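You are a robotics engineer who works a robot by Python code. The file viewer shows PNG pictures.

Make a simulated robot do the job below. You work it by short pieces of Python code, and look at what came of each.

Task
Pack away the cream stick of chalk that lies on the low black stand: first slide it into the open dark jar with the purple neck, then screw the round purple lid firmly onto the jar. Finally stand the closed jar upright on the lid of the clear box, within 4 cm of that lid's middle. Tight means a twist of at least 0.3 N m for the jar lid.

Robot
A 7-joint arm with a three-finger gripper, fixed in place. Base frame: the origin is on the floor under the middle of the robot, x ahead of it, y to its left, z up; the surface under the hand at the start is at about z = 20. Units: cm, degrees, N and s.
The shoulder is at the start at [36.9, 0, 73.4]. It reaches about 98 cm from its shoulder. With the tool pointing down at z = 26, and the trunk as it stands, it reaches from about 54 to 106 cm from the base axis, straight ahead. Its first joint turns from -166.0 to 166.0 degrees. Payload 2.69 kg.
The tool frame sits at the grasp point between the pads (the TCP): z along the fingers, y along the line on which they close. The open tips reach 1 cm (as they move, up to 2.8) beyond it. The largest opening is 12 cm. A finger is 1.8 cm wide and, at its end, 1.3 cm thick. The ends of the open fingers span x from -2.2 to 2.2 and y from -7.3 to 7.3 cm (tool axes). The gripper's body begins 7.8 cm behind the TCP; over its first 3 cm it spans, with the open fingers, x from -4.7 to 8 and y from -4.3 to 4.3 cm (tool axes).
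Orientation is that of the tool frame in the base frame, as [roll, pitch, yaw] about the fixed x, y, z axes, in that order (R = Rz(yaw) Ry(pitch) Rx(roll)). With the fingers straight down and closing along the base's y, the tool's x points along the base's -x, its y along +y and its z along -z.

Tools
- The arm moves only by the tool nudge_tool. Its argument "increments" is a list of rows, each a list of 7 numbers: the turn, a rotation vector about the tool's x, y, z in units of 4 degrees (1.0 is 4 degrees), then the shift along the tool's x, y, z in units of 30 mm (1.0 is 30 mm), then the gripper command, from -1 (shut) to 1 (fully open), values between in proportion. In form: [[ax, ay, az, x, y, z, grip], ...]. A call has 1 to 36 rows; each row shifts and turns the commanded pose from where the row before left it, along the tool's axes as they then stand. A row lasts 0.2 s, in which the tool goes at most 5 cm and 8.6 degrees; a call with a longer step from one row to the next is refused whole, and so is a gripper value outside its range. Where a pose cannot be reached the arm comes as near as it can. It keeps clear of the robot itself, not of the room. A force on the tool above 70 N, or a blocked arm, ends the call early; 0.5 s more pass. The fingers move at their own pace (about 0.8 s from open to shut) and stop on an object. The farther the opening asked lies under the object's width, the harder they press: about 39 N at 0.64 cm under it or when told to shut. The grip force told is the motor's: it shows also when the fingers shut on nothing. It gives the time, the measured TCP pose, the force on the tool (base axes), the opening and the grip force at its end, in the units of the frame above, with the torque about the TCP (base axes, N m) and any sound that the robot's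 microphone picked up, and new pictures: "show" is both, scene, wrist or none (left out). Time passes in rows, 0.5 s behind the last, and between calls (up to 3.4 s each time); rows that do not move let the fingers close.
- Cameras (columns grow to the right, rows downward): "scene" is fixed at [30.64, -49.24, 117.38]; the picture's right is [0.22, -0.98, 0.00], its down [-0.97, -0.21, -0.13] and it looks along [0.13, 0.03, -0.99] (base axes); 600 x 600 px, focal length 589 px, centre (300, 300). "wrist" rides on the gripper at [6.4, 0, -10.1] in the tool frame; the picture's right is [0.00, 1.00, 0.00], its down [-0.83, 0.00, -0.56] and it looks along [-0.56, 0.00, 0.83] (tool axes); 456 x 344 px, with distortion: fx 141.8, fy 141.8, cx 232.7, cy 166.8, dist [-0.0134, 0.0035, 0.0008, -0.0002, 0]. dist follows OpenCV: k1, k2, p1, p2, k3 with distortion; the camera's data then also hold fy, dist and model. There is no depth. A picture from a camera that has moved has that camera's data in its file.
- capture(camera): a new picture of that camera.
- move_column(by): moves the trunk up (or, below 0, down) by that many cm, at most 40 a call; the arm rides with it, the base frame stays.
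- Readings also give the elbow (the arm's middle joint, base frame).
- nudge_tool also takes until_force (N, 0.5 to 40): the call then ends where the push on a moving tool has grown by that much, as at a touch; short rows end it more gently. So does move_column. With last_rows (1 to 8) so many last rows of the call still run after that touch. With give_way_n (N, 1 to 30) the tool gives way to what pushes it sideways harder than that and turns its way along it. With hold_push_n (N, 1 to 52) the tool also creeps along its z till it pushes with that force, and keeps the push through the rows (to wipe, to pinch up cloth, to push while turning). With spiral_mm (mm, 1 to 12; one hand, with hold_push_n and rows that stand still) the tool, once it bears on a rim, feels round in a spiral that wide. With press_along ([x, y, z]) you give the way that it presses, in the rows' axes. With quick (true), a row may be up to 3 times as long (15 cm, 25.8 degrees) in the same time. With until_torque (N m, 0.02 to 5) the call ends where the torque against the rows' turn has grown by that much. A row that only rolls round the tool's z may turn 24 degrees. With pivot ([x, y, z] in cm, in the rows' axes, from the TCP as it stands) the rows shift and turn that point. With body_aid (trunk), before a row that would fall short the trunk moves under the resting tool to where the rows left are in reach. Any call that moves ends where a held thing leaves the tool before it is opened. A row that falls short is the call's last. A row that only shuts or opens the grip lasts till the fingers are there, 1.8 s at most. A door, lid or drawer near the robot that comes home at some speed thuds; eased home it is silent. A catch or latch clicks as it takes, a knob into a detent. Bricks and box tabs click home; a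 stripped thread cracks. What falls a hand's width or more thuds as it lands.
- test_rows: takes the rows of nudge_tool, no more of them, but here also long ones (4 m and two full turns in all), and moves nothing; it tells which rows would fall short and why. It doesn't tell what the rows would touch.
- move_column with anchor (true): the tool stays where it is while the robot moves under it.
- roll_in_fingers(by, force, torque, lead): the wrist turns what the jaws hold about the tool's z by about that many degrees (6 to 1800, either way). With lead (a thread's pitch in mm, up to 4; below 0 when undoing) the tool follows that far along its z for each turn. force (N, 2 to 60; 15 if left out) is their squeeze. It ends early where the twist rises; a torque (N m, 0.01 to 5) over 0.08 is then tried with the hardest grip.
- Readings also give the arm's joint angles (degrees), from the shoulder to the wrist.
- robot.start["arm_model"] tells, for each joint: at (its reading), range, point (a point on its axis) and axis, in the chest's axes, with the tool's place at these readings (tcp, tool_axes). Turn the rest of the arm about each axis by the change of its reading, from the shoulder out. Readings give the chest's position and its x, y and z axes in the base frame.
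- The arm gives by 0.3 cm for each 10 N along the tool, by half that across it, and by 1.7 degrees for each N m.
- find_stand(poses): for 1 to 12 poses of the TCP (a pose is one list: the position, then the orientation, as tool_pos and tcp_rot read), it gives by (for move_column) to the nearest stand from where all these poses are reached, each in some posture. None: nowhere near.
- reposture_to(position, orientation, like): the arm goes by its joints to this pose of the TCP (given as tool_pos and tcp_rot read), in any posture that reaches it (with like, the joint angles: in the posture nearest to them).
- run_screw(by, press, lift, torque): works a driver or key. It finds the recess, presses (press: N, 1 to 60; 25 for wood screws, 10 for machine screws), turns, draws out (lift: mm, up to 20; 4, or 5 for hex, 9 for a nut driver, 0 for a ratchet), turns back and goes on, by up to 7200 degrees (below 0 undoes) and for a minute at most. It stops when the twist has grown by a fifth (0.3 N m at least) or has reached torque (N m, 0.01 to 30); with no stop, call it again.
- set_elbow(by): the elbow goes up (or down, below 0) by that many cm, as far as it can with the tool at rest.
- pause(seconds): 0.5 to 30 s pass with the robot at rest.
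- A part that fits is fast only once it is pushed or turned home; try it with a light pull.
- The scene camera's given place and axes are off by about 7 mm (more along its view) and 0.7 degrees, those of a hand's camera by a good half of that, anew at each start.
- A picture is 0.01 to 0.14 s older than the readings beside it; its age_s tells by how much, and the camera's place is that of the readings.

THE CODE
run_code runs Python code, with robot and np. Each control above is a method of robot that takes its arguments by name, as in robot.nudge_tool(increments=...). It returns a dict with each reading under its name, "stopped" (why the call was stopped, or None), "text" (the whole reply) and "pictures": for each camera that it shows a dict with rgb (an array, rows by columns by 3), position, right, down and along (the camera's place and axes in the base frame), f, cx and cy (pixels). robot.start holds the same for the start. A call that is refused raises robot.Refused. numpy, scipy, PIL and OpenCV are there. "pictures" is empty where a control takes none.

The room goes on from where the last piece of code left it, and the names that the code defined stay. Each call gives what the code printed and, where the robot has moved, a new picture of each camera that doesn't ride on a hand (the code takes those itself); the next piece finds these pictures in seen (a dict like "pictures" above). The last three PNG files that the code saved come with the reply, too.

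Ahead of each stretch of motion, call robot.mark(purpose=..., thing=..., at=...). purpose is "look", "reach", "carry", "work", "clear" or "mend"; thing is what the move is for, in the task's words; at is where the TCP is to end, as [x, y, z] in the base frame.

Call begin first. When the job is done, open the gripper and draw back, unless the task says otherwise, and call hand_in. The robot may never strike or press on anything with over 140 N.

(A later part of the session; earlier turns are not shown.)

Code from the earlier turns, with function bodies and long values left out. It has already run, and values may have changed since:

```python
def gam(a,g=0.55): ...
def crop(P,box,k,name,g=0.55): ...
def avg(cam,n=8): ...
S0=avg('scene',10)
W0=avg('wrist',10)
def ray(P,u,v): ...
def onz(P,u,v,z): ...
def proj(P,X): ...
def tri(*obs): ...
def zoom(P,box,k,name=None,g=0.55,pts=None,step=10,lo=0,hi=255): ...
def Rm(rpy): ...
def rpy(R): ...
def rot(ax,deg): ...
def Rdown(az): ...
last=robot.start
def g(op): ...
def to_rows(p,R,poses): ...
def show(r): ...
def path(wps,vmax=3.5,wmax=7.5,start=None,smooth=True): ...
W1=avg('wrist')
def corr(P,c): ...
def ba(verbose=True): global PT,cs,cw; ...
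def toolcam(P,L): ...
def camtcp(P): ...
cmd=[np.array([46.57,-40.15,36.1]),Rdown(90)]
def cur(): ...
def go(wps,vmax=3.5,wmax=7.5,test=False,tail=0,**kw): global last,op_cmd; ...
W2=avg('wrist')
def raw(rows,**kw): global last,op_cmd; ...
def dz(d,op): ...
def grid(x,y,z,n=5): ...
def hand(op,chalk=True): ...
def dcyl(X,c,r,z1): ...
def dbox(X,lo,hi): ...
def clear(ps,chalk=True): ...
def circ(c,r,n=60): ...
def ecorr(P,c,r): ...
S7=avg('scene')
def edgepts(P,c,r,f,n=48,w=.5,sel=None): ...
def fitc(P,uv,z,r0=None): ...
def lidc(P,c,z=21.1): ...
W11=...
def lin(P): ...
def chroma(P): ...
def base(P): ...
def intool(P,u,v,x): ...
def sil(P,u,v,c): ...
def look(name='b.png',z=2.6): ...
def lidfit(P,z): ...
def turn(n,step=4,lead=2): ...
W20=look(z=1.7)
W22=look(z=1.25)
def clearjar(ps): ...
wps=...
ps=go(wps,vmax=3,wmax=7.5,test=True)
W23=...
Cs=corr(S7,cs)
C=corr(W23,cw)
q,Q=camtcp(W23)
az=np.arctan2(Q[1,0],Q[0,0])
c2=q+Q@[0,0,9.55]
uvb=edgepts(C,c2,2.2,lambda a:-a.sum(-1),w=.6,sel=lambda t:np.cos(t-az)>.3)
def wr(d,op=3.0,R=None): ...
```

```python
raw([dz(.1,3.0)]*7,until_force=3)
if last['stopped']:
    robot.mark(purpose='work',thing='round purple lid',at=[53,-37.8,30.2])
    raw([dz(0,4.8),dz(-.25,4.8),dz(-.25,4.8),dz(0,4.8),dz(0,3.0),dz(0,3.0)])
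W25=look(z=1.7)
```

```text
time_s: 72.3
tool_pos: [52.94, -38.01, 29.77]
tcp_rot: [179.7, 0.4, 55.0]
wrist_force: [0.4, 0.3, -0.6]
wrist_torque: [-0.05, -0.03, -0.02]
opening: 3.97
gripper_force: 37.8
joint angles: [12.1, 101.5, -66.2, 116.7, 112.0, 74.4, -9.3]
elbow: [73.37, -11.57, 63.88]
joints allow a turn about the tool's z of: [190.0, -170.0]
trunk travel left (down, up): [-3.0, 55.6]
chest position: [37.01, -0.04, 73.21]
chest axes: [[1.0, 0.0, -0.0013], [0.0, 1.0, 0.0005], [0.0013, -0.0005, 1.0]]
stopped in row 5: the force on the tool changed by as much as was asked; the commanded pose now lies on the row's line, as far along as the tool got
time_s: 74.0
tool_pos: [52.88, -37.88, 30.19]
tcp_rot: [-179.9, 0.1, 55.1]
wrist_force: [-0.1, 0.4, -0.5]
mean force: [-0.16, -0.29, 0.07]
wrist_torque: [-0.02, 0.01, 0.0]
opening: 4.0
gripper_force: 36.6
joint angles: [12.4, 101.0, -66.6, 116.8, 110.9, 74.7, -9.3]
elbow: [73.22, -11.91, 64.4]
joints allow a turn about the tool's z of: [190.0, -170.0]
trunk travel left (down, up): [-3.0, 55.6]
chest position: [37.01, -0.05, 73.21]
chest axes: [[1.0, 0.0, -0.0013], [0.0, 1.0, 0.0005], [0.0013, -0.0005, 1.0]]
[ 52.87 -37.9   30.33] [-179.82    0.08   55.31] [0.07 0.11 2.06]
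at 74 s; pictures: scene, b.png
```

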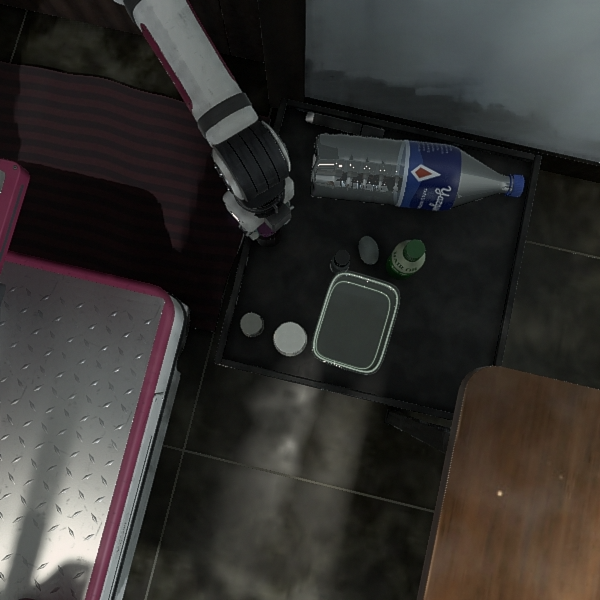

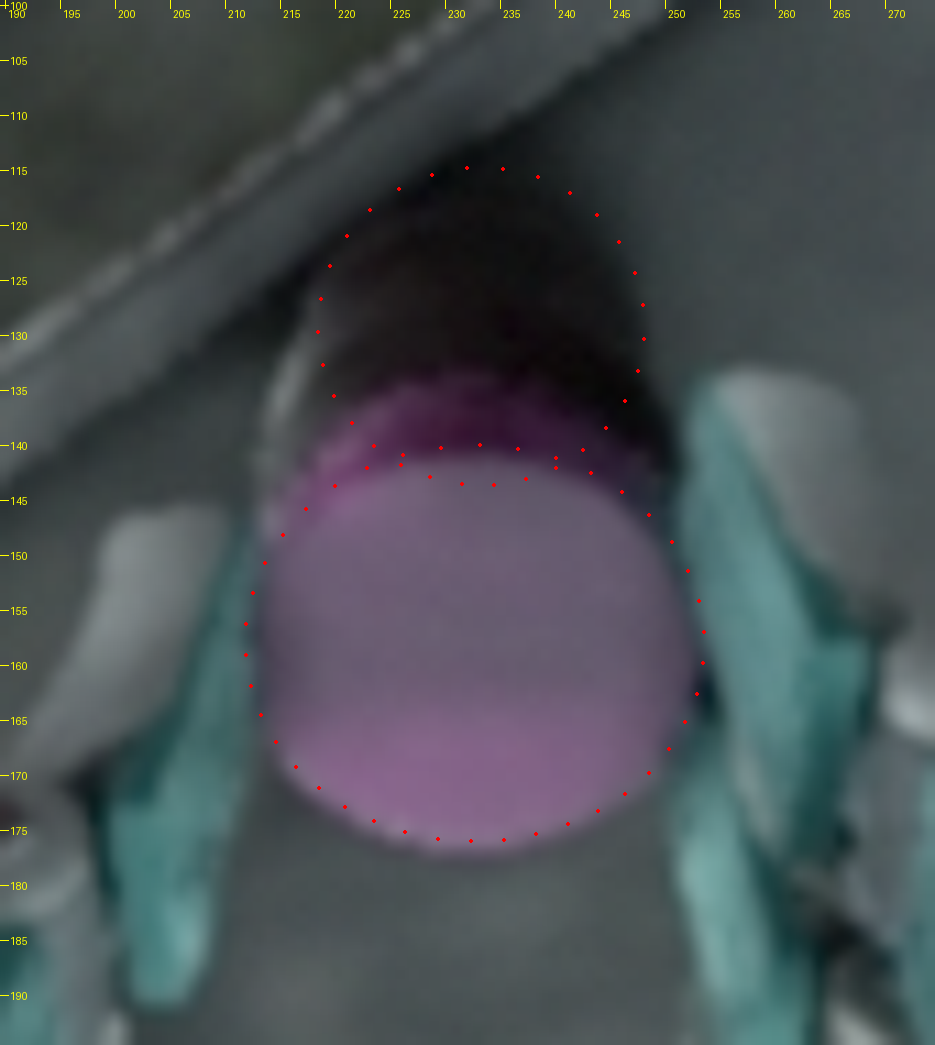

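```python
raw([wr([-.02,.1,0])]*5+[dz(0,3.0)]*3,hold_push_n=48)
W26=look(z=1.7)
```

```text
time_s: 75.8
tool_pos: [52.76, -37.78, 30.09]
tcp_rot: [179.7, 0.6, 55.0]
wrist_force: [1.2, -2.7, 47.4]
mean force: [1.04, -2.61, 47.44]
wrist_torque: [-0.02, -0.04, 0.02]
opening: 4.0
gripper_force: 36.1
joint angles: [12.1, 100.9, -66.0, 117.2, 111.7, 73.9, -9.8]
elbow: [73.38, -11.31, 64.81]
joints allow a turn about the tool's z of: [270.0, -170.0]
trunk travel left (down, up): [-3.0, 55.6]
chest position: [36.95, -0.03, 73.19]
chest axes: [[1.0, 0.0, -0.0003], [0.0, 1.0, -0.0005], [0.0003, 0.0005, 1.0]]
[ 52.79 -37.88  30.17] [179.62   0.64  55.28] [0.13 0.17 1.9 ]
at 76 s; pictures: scene, b.png
```

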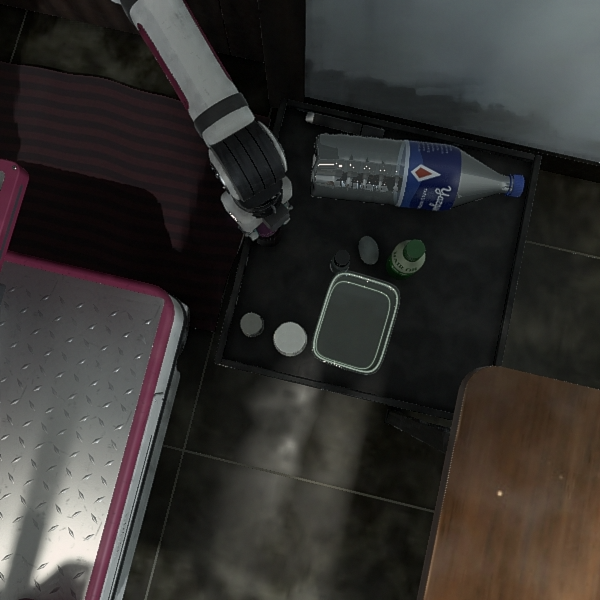

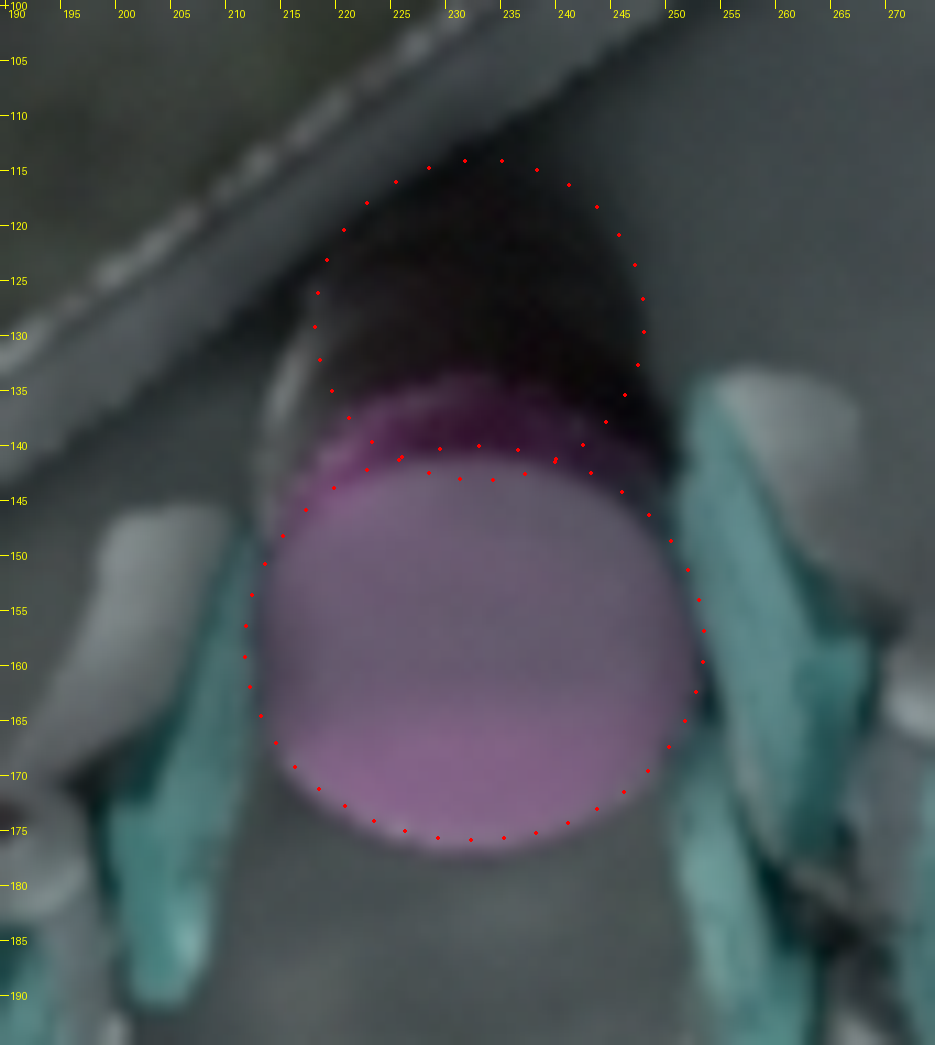

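```python
raw([wr([.08,.14,0])]*3+[dz(0,3.0)]*2,hold_push_n=49)
```

```text
time_s: 77.0
tool_pos: [52.91, -37.64, 30.1]
tcp_rot: [179.5, 1.6, 55.0]
wrist_force: [-1.6, -9.0, 49.0]
mean force: [-2.52, -9.15, 47.99]
wrist_torque: [-0.32, 0.16, 0.03]
opening: 4.0
gripper_force: 36.2
joint angles: [11.3, 100.8, -65.8, 117.8, 112.2, 73.1, -9.6]
elbow: [73.75, -10.99, 64.61]
joints allow a turn about the tool's z of: [270.0, -170.0]
trunk travel left (down, up): [-3.0, 55.6]
chest position: [36.94, -0.04, 73.19]
chest axes: [[1.0, -0.0001, -0.0002], [0.0001, 1.0, -0.0004], [0.0002, 0.0004, 1.0]]
at 77 s; pictures: scene
```

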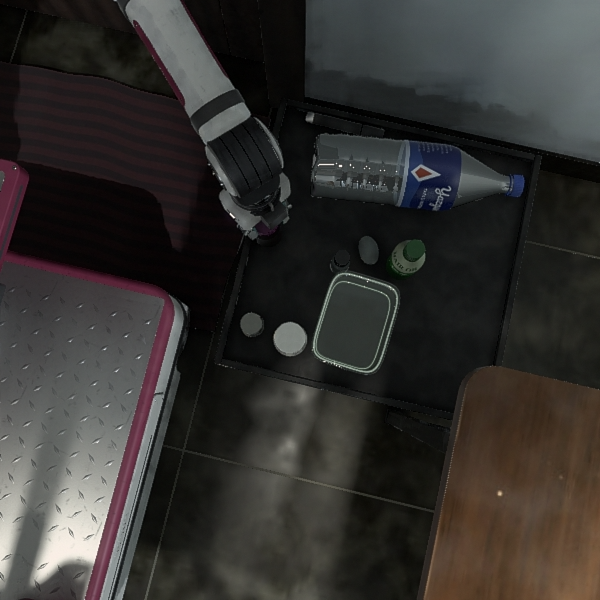

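```python
raw([[0,0,.75,0,0,0,g(3.0)]]*7,hold_push_n=51,until_torque=0.37)
W27=look(z=1.7)
```

```text
time_s: 80.0
tool_pos: [52.73, -37.77, 30.01]
tcp_rot: [179.0, 1.3, 34.6]
wrist_force: [-6.6, -8.4, 50.2]
wrist_torque: [-0.4, 0.3, 0.33]
opening: 4.0
gripper_force: 36.8
joint angles: [13.3, 97.0, -62.9, 117.9, 110.6, 68.6, 8.6]
elbow: [73.84, -12.06, 66.98]
joints allow a turn about the tool's z of: [250.0, -190.0]
trunk travel left (down, up): [-3.0, 55.6]
chest position: [36.93, -0.03, 73.2]
chest axes: [[1.0, 0.0, -0.0002], [0.0, 1.0, -0.0005], [0.0002, 0.0005, 1.0]]
[ 52.77 -37.73  30.12] [179.03   1.46  35.06] [0.14 0.24 1.85]
at 80 s; pictures: scene, b.png
```

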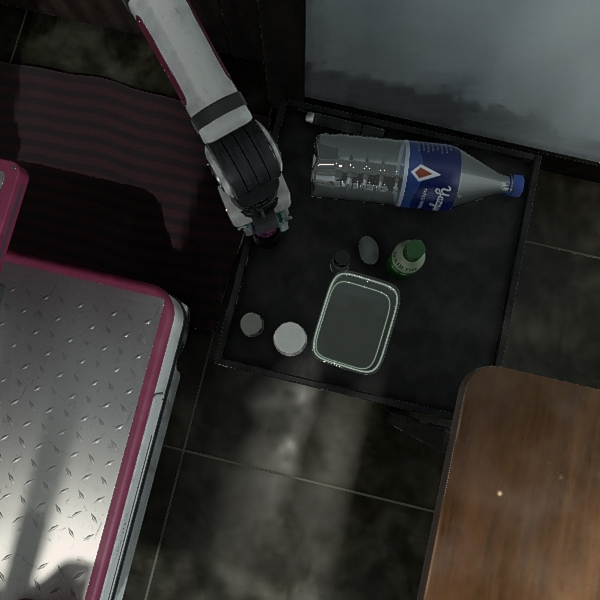

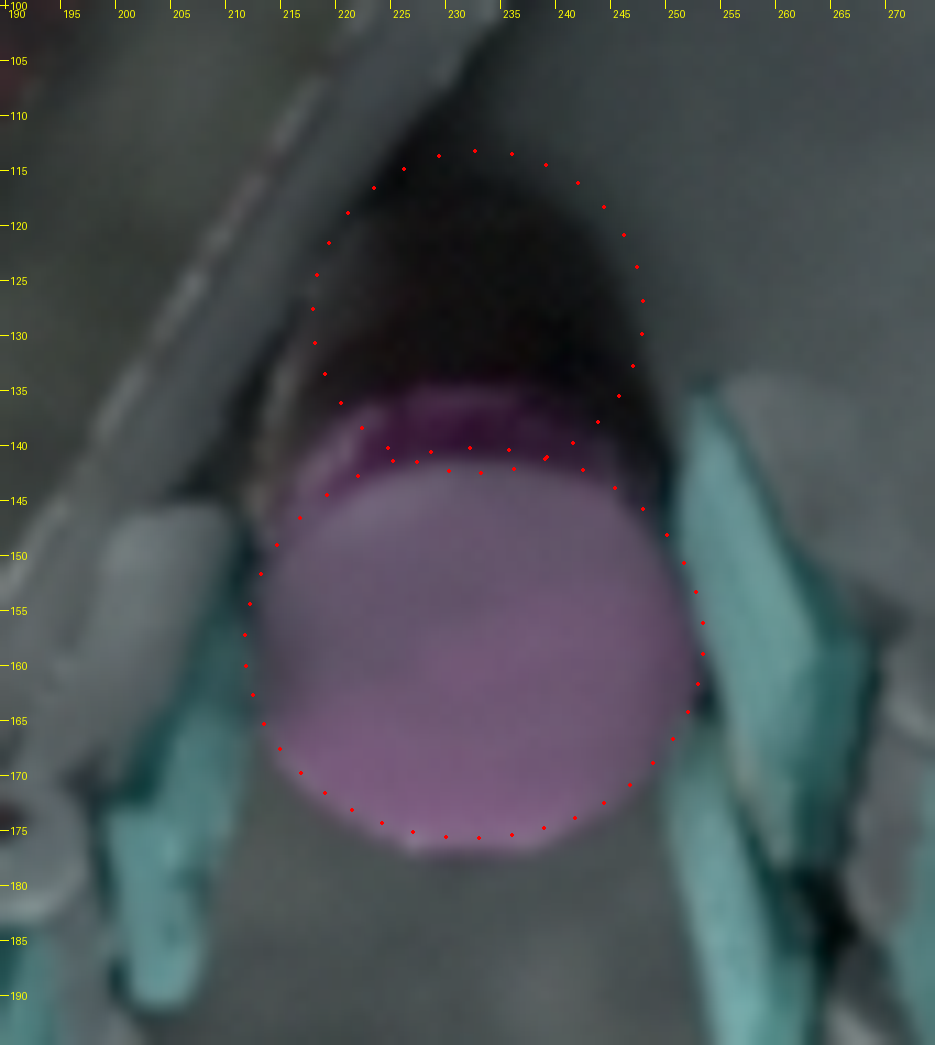

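```python
raw([wr([.04,.16,0])]*2+[dz(0,3.0)]*2+[[0,0,.75,0,0,0,g(3.0)]]*9,hold_push_n=52,until_torque=0.40)
W28=look(z=1.7)
```

```text
time_s: 83.4
tool_pos: [52.72, -37.55, 30.07]
tcp_rot: [178.1, 1.0, 7.6]
wrist_force: [-7.8, -10.6, 51.9]
wrist_torque: [-0.69, 0.31, 0.29]
opening: 4.0
gripper_force: 36.9
joint angles: [15.4, 92.3, -59.0, 118.5, 109.3, 62.4, 33.2]
elbow: [73.78, -13.58, 69.93]
joints allow a turn about the tool's z of: [230.0, -220.0]
trunk travel left (down, up): [-3.0, 55.6]
chest position: [36.93, -0.03, 73.2]
chest axes: [[1.0, 0.0, -0.0001], [0.0, 1.0, -0.0004], [0.0001, 0.0004, 1.0]]
[ 52.77 -37.57  30.13] [177.95   1.01   7.91] [0.21 0.29 1.87]
at 83 s; pictures: scene, b.png
```

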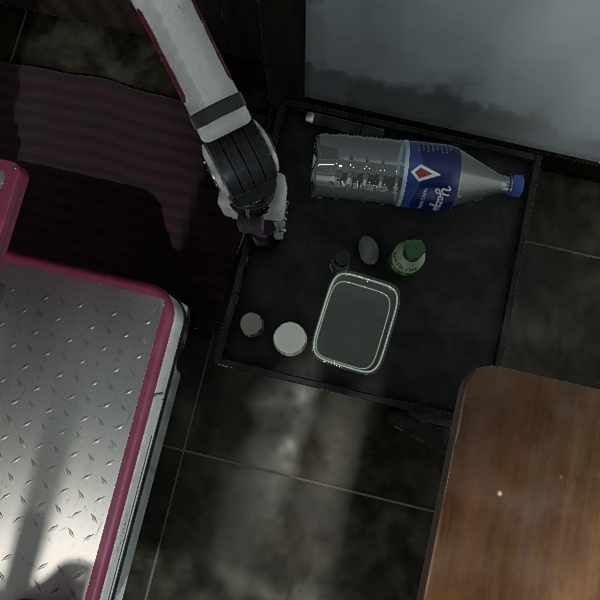

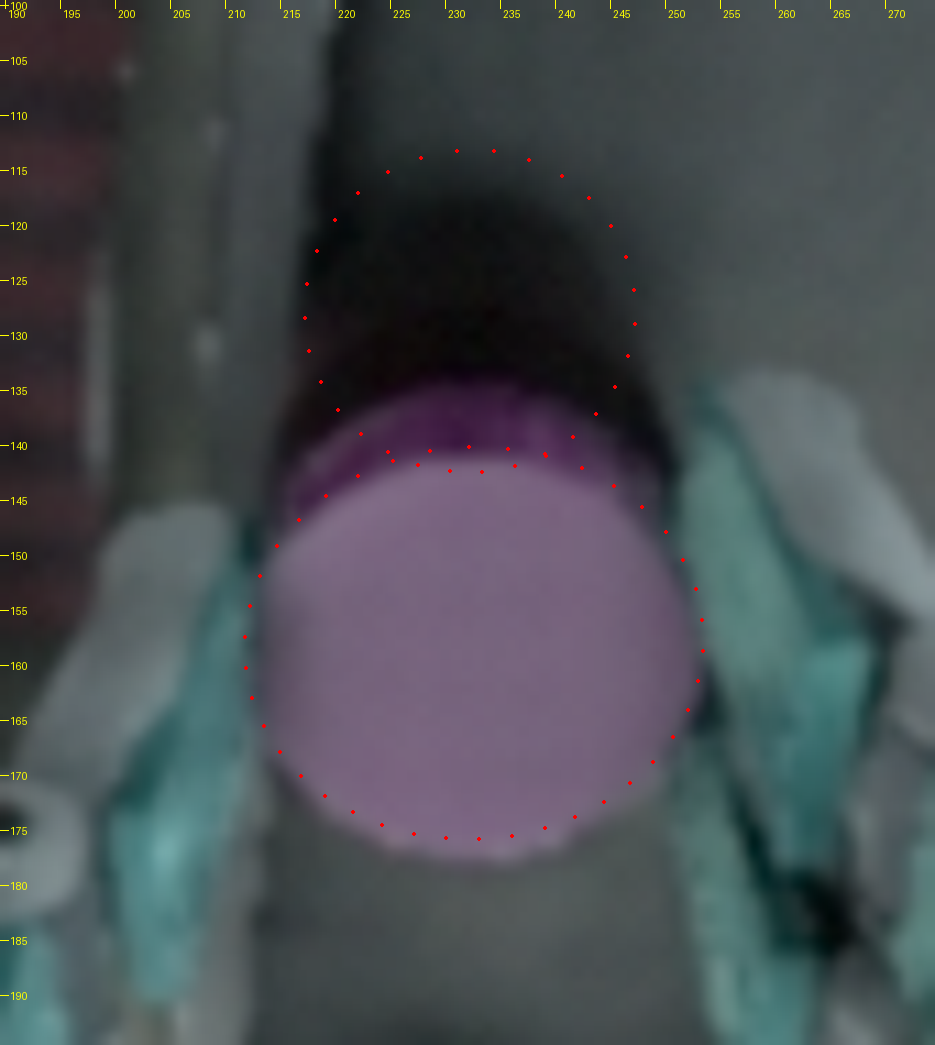

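```python
p,R=cur();a=R.T@np.array([-.6,.5,0])/4/2;r0=wr([.12,.14,0]);r0[:3]=map(float,a)
raw([r0,r0]+[dz(0,3.0)]*4,hold_push_n=52)
f=np.array(last['mean force'])
if np.hypot(*f[:2])<19 and np.hypot(*f[:2])>11:
    raw([[0,0,.75,0,0,0,g(3.0)]]*8,hold_push_n=52,until_torque=0.34)
W29=look(z=1.7)
```

```text
time_s: 84.7
tool_pos: [53.17, -37.2, 30.14]
tcp_rot: [177.3, 1.5, 7.1]
wrist_force: [-5.1, -12.8, 52.5]
mean force: [-5.36, -12.84, 51.8]
wrist_torque: [-0.8, 0.3, 0.1]
opening: 4.0
gripper_force: 36.1
joint angles: [14.3, 92.1, -58.7, 119.0, 109.9, 61.4, 34.0]
elbow: [74.08, -12.67, 69.97]
joints allow a turn about the tool's z of: [220.0, -220.0]
trunk travel left (down, up): [-3.0, 55.6]
chest position: [36.94, -0.03, 73.2]
chest axes: [[1.0, 0.0, -0.0002], [0.0, 1.0, -0.0004], [0.0002, 0.0004, 1.0]]
time_s: 86.4
tool_pos: [53.14, -37.42, 30.15]
tcp_rot: [177.1, 1.4, -0.9]
wrist_force: [0.3, 0.1, 4.0]
wrist_torque: [-0.05, -0.02, 0.01]
opening: 4.0
gripper_force: 35.9
joint angles: [15.3, 90.2, -57.5, 118.9, 108.9, 59.2, 41.4]
elbow: [73.99, -13.46, 70.89]
joints allow a turn about the tool's z of: [220.0, -220.0]
trunk travel left (down, up): [-3.0, 55.6]
chest position: [36.98, 0.03, 73.07]
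chest axes: [[1.0, 0.0001, -0.0012], [-0.0001, 1.0, 0.0004], [0.0012, -0.0004, 1.0]]
stopped in row 4: the torque grew by the amount asked; the commanded pose is now the measured one
[ 53.15 -37.51  30.1 ] [177.09   1.31  -0.54] [-0.1   0.3   1.85]
at 86 s; pictures: scene, b.png
```

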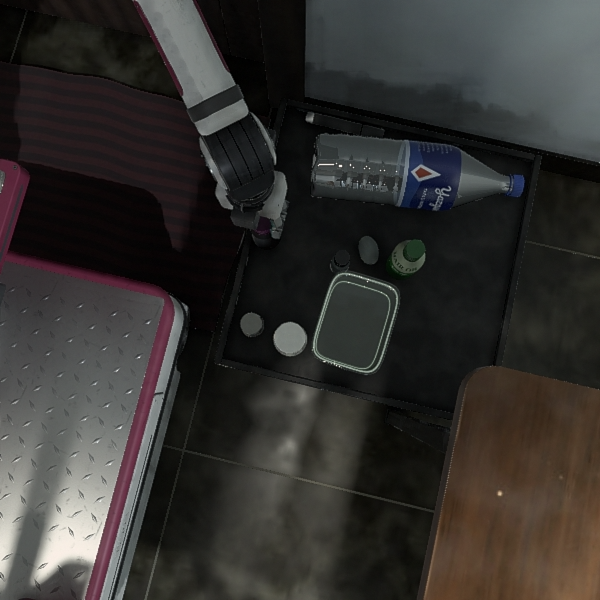

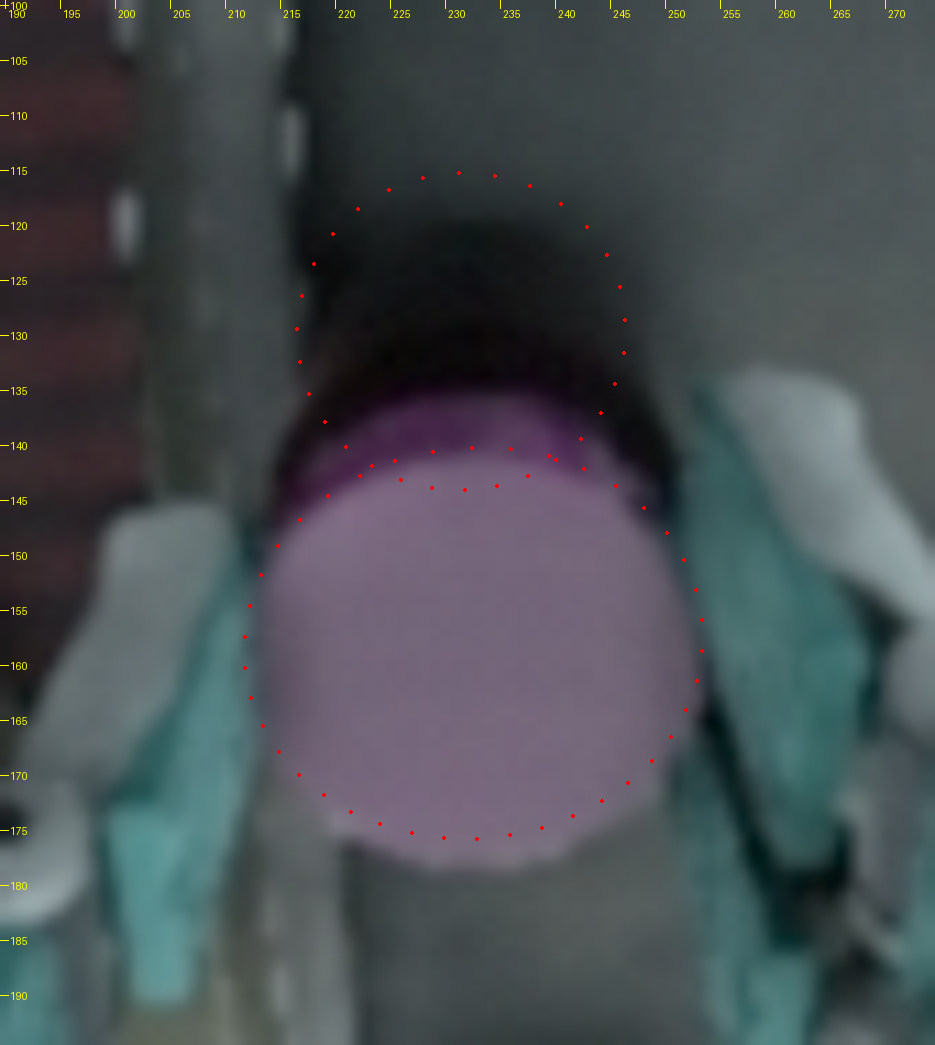

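```python
Cs=corr(S0,cs);C0=corr(W0,cw);C1=corr(W1,cw);C2=corr(W2,cw);C11=corr(W11,cw)
for z in(24.2,24.6,25.0,25.4):
    print(z,'+y edge',[round(onz(C,*uv,z)[1],2) for C,uv in((Cs,(320.8,315)),(C0,(179.3,90)),(C1,(215,177.8)),(C2,(210,228.7)))],'-y edge',[round(onz(C,*uv,z)[1],2) for C,uv in((Cs,(390.3,330)),(C0,(129.8,90)),(C1,(210,214.7)),(C11,(300,157)))],'x',round(onz(Cs,365,278.7,z)[0],2),round(onz(Cs,344,367.3,z)[0],2))
q,Q=camtcp(W29);C=corr(W29,cw)
for t in(0,2,3,4,5):
    Rt=rot([0,1,0],-t);c=np.array([0,0,2.1]);print(t,proj(C,[q+Q@(c+Rt@np.array(a)) for a in([2.2,0,7.85],[2.03,0,1.0],[2.03,0,-.5],[-2.03,0,-.5])])[:,1])
for P in(W20,W25,W29):print(np.round(P['rgb'][110:126,230:236].mean((1,2)),1))
```

```text
24.2 +y edge [np.float64(-49.65), np.float64(-49.8), np.float64(-50.22), np.float64(-50.97)] -y edge [np.float64(-60.79), np.float64(-61.06), np.float64(-61.5), np.float64(-60.04)] x 48.34 33.95
24.6 +y edge [np.float64(-49.65), np.float64(-49.66), np.float64(-49.91), np.float64(-50.35)] -y edge [np.float64(-60.74), np.float64(-60.81), np.float64(-60.99), np.float64(-60.29)] x 48.26 33.94
25.0 +y edge [np.float64(-49.65), np.float64(-49.53), np.float64(-49.59), np.float64(-49.74)] -y edge [np.float64(-60.69), np.float64(-60.55), np.float64(-60.47), np.float64(-60.54)] x 48.19 33.92
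25.4 +y edge [np.float64(-49.64), np.float64(-49.4), np.float64(-49.28), np.float64(-49.12)] -y edge [np.float64(-60.64), np.float64(-60.29), np.float64(-59.95), np.float64(-60.79)] x 48.11 33.91
0 [115.84 135.14 141.25 176.88]
2 [117.73 135.23 140.76 177.15]
3 [118.67 135.28 140.53 177.28]
4 [119.61 135.34 140.31 177.4 ]
5 [120.55 135.41 140.09 177.52]
[17.8 16.7 15.  13.8 12.3 10.1  5.9  3.7  4.6  5.3  4.2  4.1  4.6  5.1  5.5  6.3]
[12.   9.8  6.1  3.6  2.4  2.1  2.1  2.   2.6  2.6  2.4  2.1  2.2  2.2  2.5  2.5]
[13.9 13.8 13.6 13.2 12.7 11.6 10.9  9.6  8.6  7.   4.1  3.1  3.   3.2  2.6  2.6]
at 86 s; pictures: none, as the robot has not moved
```

```python
cmd[:]=[np.array([53.14,-37.46,30.05]),Rm([177.1,1.35,-.9])]
Rb=Rdown(0)@rot([0,1,0],3.1);p,R=cur()
wps=[(p+[0,-.6,4],R,3),([50,-41.5,38.3],Rb,3),([44,-49.5,39.5],Rb,3),([41.3,-54.6,38.8],Rb,3),([41.0,-55.1,36.6],Rb,3)]
ps=go(wps,vmax=2.6,test=True);clear(ps,False);clearjar(ps)
if robot.test_rows(increments=to_rows(*cur(),ps))['text'].startswith('every row'):
    robot.mark(purpose='carry',thing='closed jar',at=[41.0,-55.1,35.3])
    go(wps,vmax=2.6)
    M=np.array([41.05,-55.1,33.4])
    W30=look(z=1.6);zoom(W30,(100,30,380,260),5,'a.png',step=20,pts=proj(corr(W30,cw),circ([41.05,-55.1,25.2],4)))
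    print(np.round(W30['rgb'][110:126,230:236].mean((1,2)),1))
```

```text
12 every row is in reach
{'oil': 7.8, 'oilcap': 8.0, 'small': 8.5, 'box': 8.7, 'white': 9.7, 'water': 5.5}
jar {'oil': 7.5, 'oilcap': 8.5, 'small': 1.9, 'box': 0.9, 'white': 5.4, 'water': 6.1}
time_s: 89.2
tool_pos: [41.05, -55.06, 36.41]
tcp_rot: [180.0, -3.3, 0.2]
wrist_force: [-0.1, 0.4, -0.1]
wrist_torque: [-0.01, -0.01, -0.03]
opening: 4.0
gripper_force: 35.7
joint angles: [46.2, 89.0, -69.0, 93.0, 92.5, 71.5, 40.0]
elbow: [61.47, -30.73, 72.39]
joints allow a turn about the tool's z of: [130.0, -210.0]
trunk travel left (down, up): [-3.0, 55.6]
chest position: [36.96, -0.18, 73.21]
chest axes: [[1.0, -0.0001, -0.0012], [0.0001, 1.0, 0.001], [0.0012, -0.001, 1.0]]
meas-cmd [ 0.05  0.04 -0.19] [ 0.  -0.2  0.2]
[ 40.95 -55.03  36.43] [179.91  -3.26   0.5 ] [-0.07  0.07  3.03]
[58.8 58.6 57.7 57.1 56.  55.3 54.8 54.8 55.2 51.6 34.4 13.9  6.   6.1  5.9  6. ]
at 89 s; pictures: scene, b.png, a.png
```

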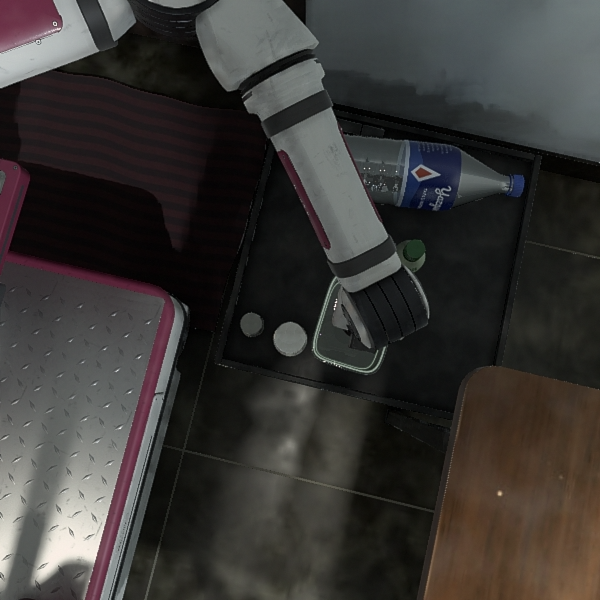

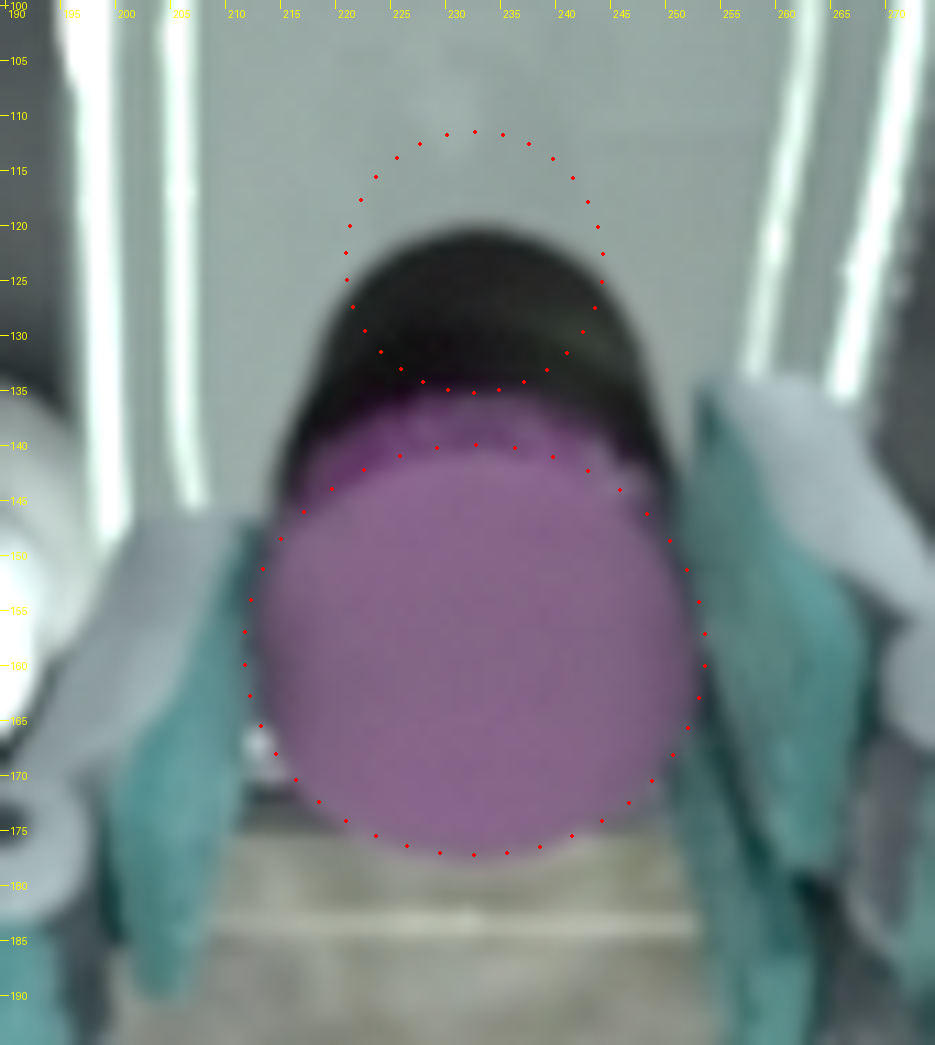

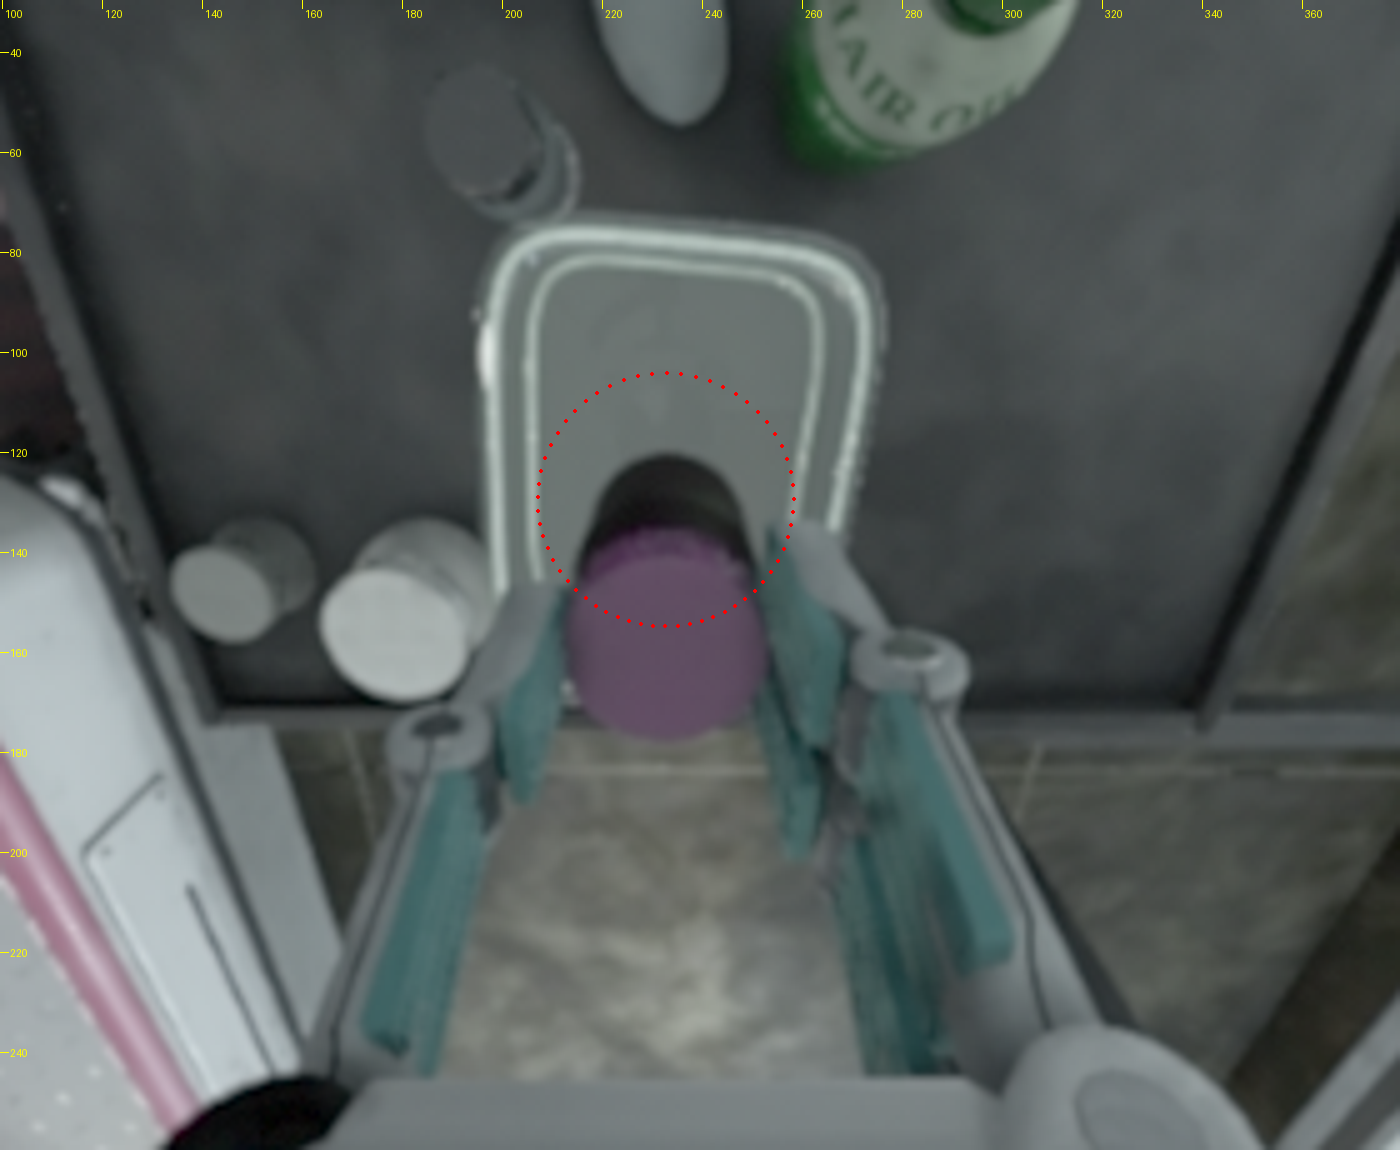

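```python
raw([wr([0,0,-.3])]*2+[wr([0,0,-.12])]*12,until_force=2.5)
W31=look(z=1.6)
```

```text
time_s: 91.0
tool_pos: [40.97, -55.07, 35.65]
tcp_rot: [-179.9, -3.3, 0.2]
wrist_force: [0.3, 0.3, 0.0]
wrist_torque: [0.04, -0.03, 0.01]
opening: 4.0
gripper_force: 36.3
joint angles: [46.4, 89.5, -68.3, 92.4, 92.8, 70.8, 40.1]
elbow: [61.18, -30.86, 71.95]
joints allow a turn about the tool's z of: [130.0, -210.0]
trunk travel left (down, up): [-3.0, 55.6]
chest position: [36.96, -0.18, 73.21]
chest axes: [[1.0, 0.0, -0.0012], [0.0, 1.0, 0.001], [0.0012, -0.001, 1.0]]
stopped in row 7: the force on the tool changed by as much as was asked; the commanded pose now lies on the row's line, as far along as the tool got
[ 41.01 -55.07  35.66] [-179.98   -3.31    0.46] [-0.09  0.03  2.26]
at 91 s; pictures: scene, b.png
```

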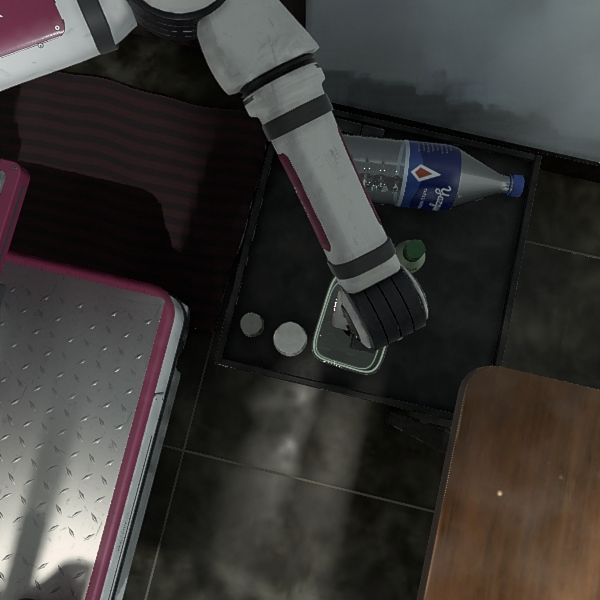

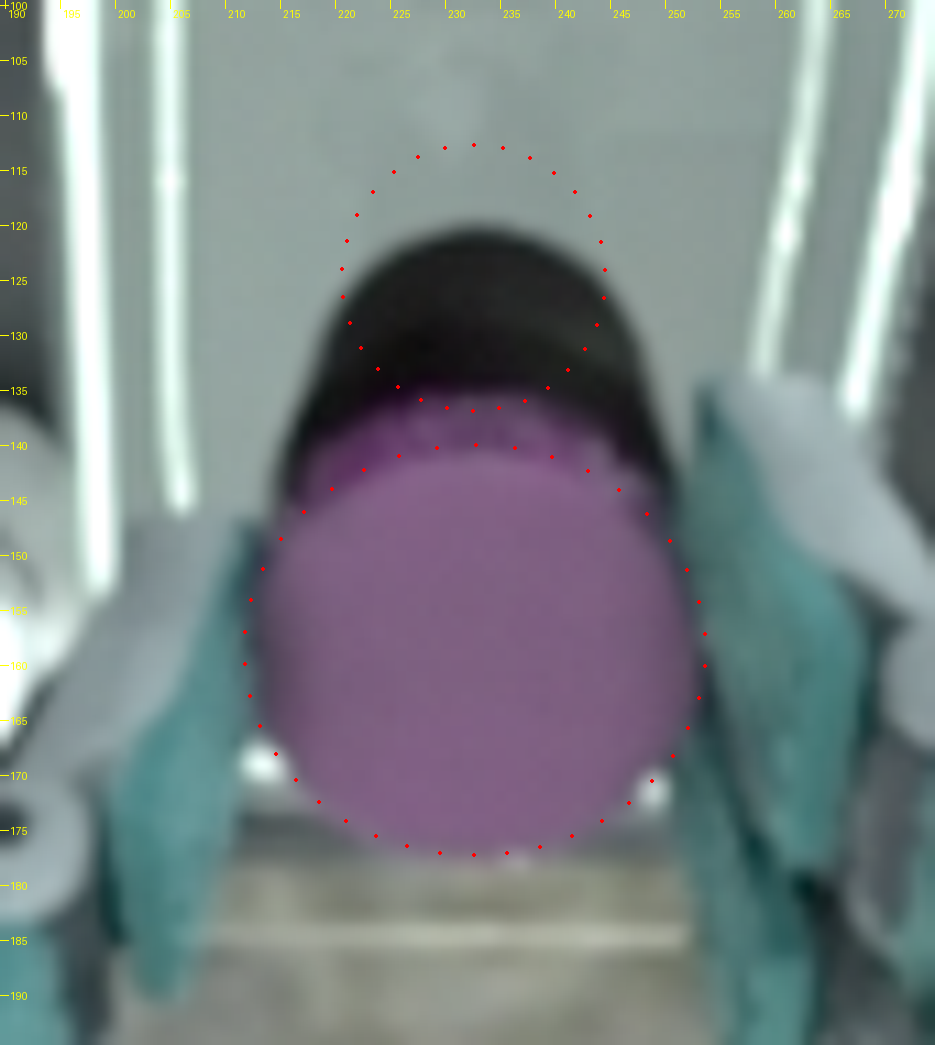

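```python
robot.mark(purpose='clear',thing='closed jar',at=[46,-44,48])
p,R=cur();op_cmd=6.5
ps=path([(p+[0,0,7],R,8),([46,-44,48],Rdown(0),9)],vmax=3)
raw([dz(.03,4.3),dz(0,6.5)]+to_rows(p,R,ps))
S32=avg('scene');W32=avg('wrist')
Cs=corr(S32,cs)
zoom(S32,(270,220,480,400),5,'a.png',pts=np.vstack([proj(Cs,circ([41.05,-55.1,25.5],4)),proj(Cs,circ([41.05,-55.1,33.95],2.05,24))]))
zoom(W32,(0,0,456,344),3,'b.png',step=20)
```

```text
time_s: 93.8
tool_pos: [46.2, -44.0, 47.81]
tcp_rot: [180.0, 0.2, 0.1]
wrist_force: [-0.9, -0.7, -0.3]
wrist_torque: [-0.03, -0.02, 0.01]
opening: 8.88
gripper_force: 0.1
joint angles: [25.6, 77.5, -78.0, 117.9, 84.2, 73.5, 38.5]
elbow: [69.84, -19.62, 81.12]
joints allow a turn about the tool's z of: [130.0, -330.0]
trunk travel left (down, up): [-3.0, 55.6]
chest position: [36.96, -0.16, 73.18]
chest axes: [[1.0, 0.0, -0.0013], [0.0, 1.0, 0.0007], [0.0013, -0.0007, 1.0]]
at 94 s; pictures: scene, a.png, b.png
```

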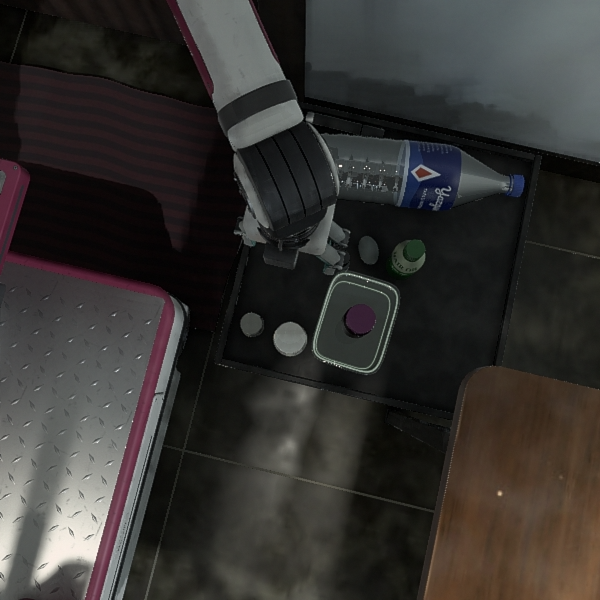

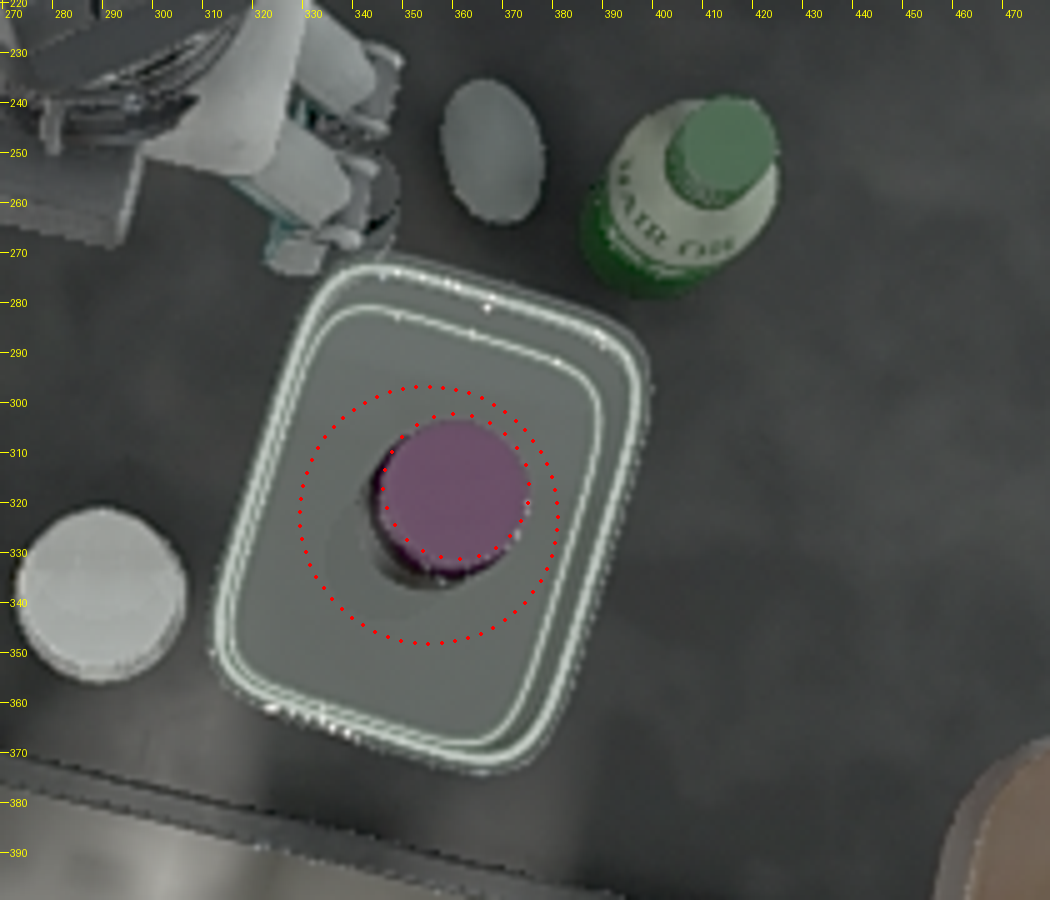

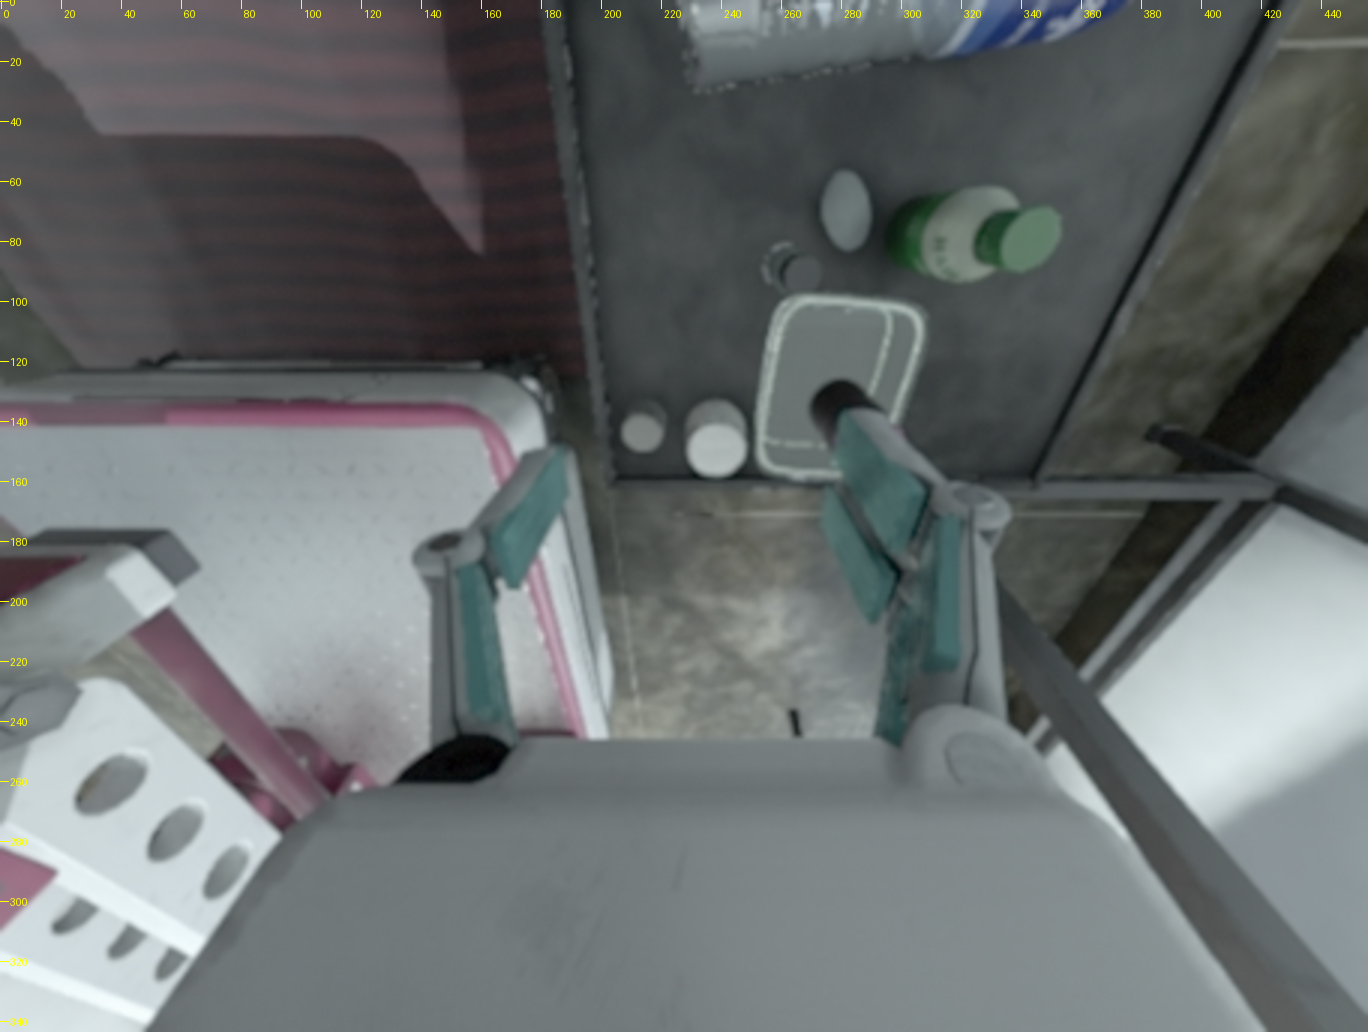

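Request:
hand_in()

```text
Handed in.
```

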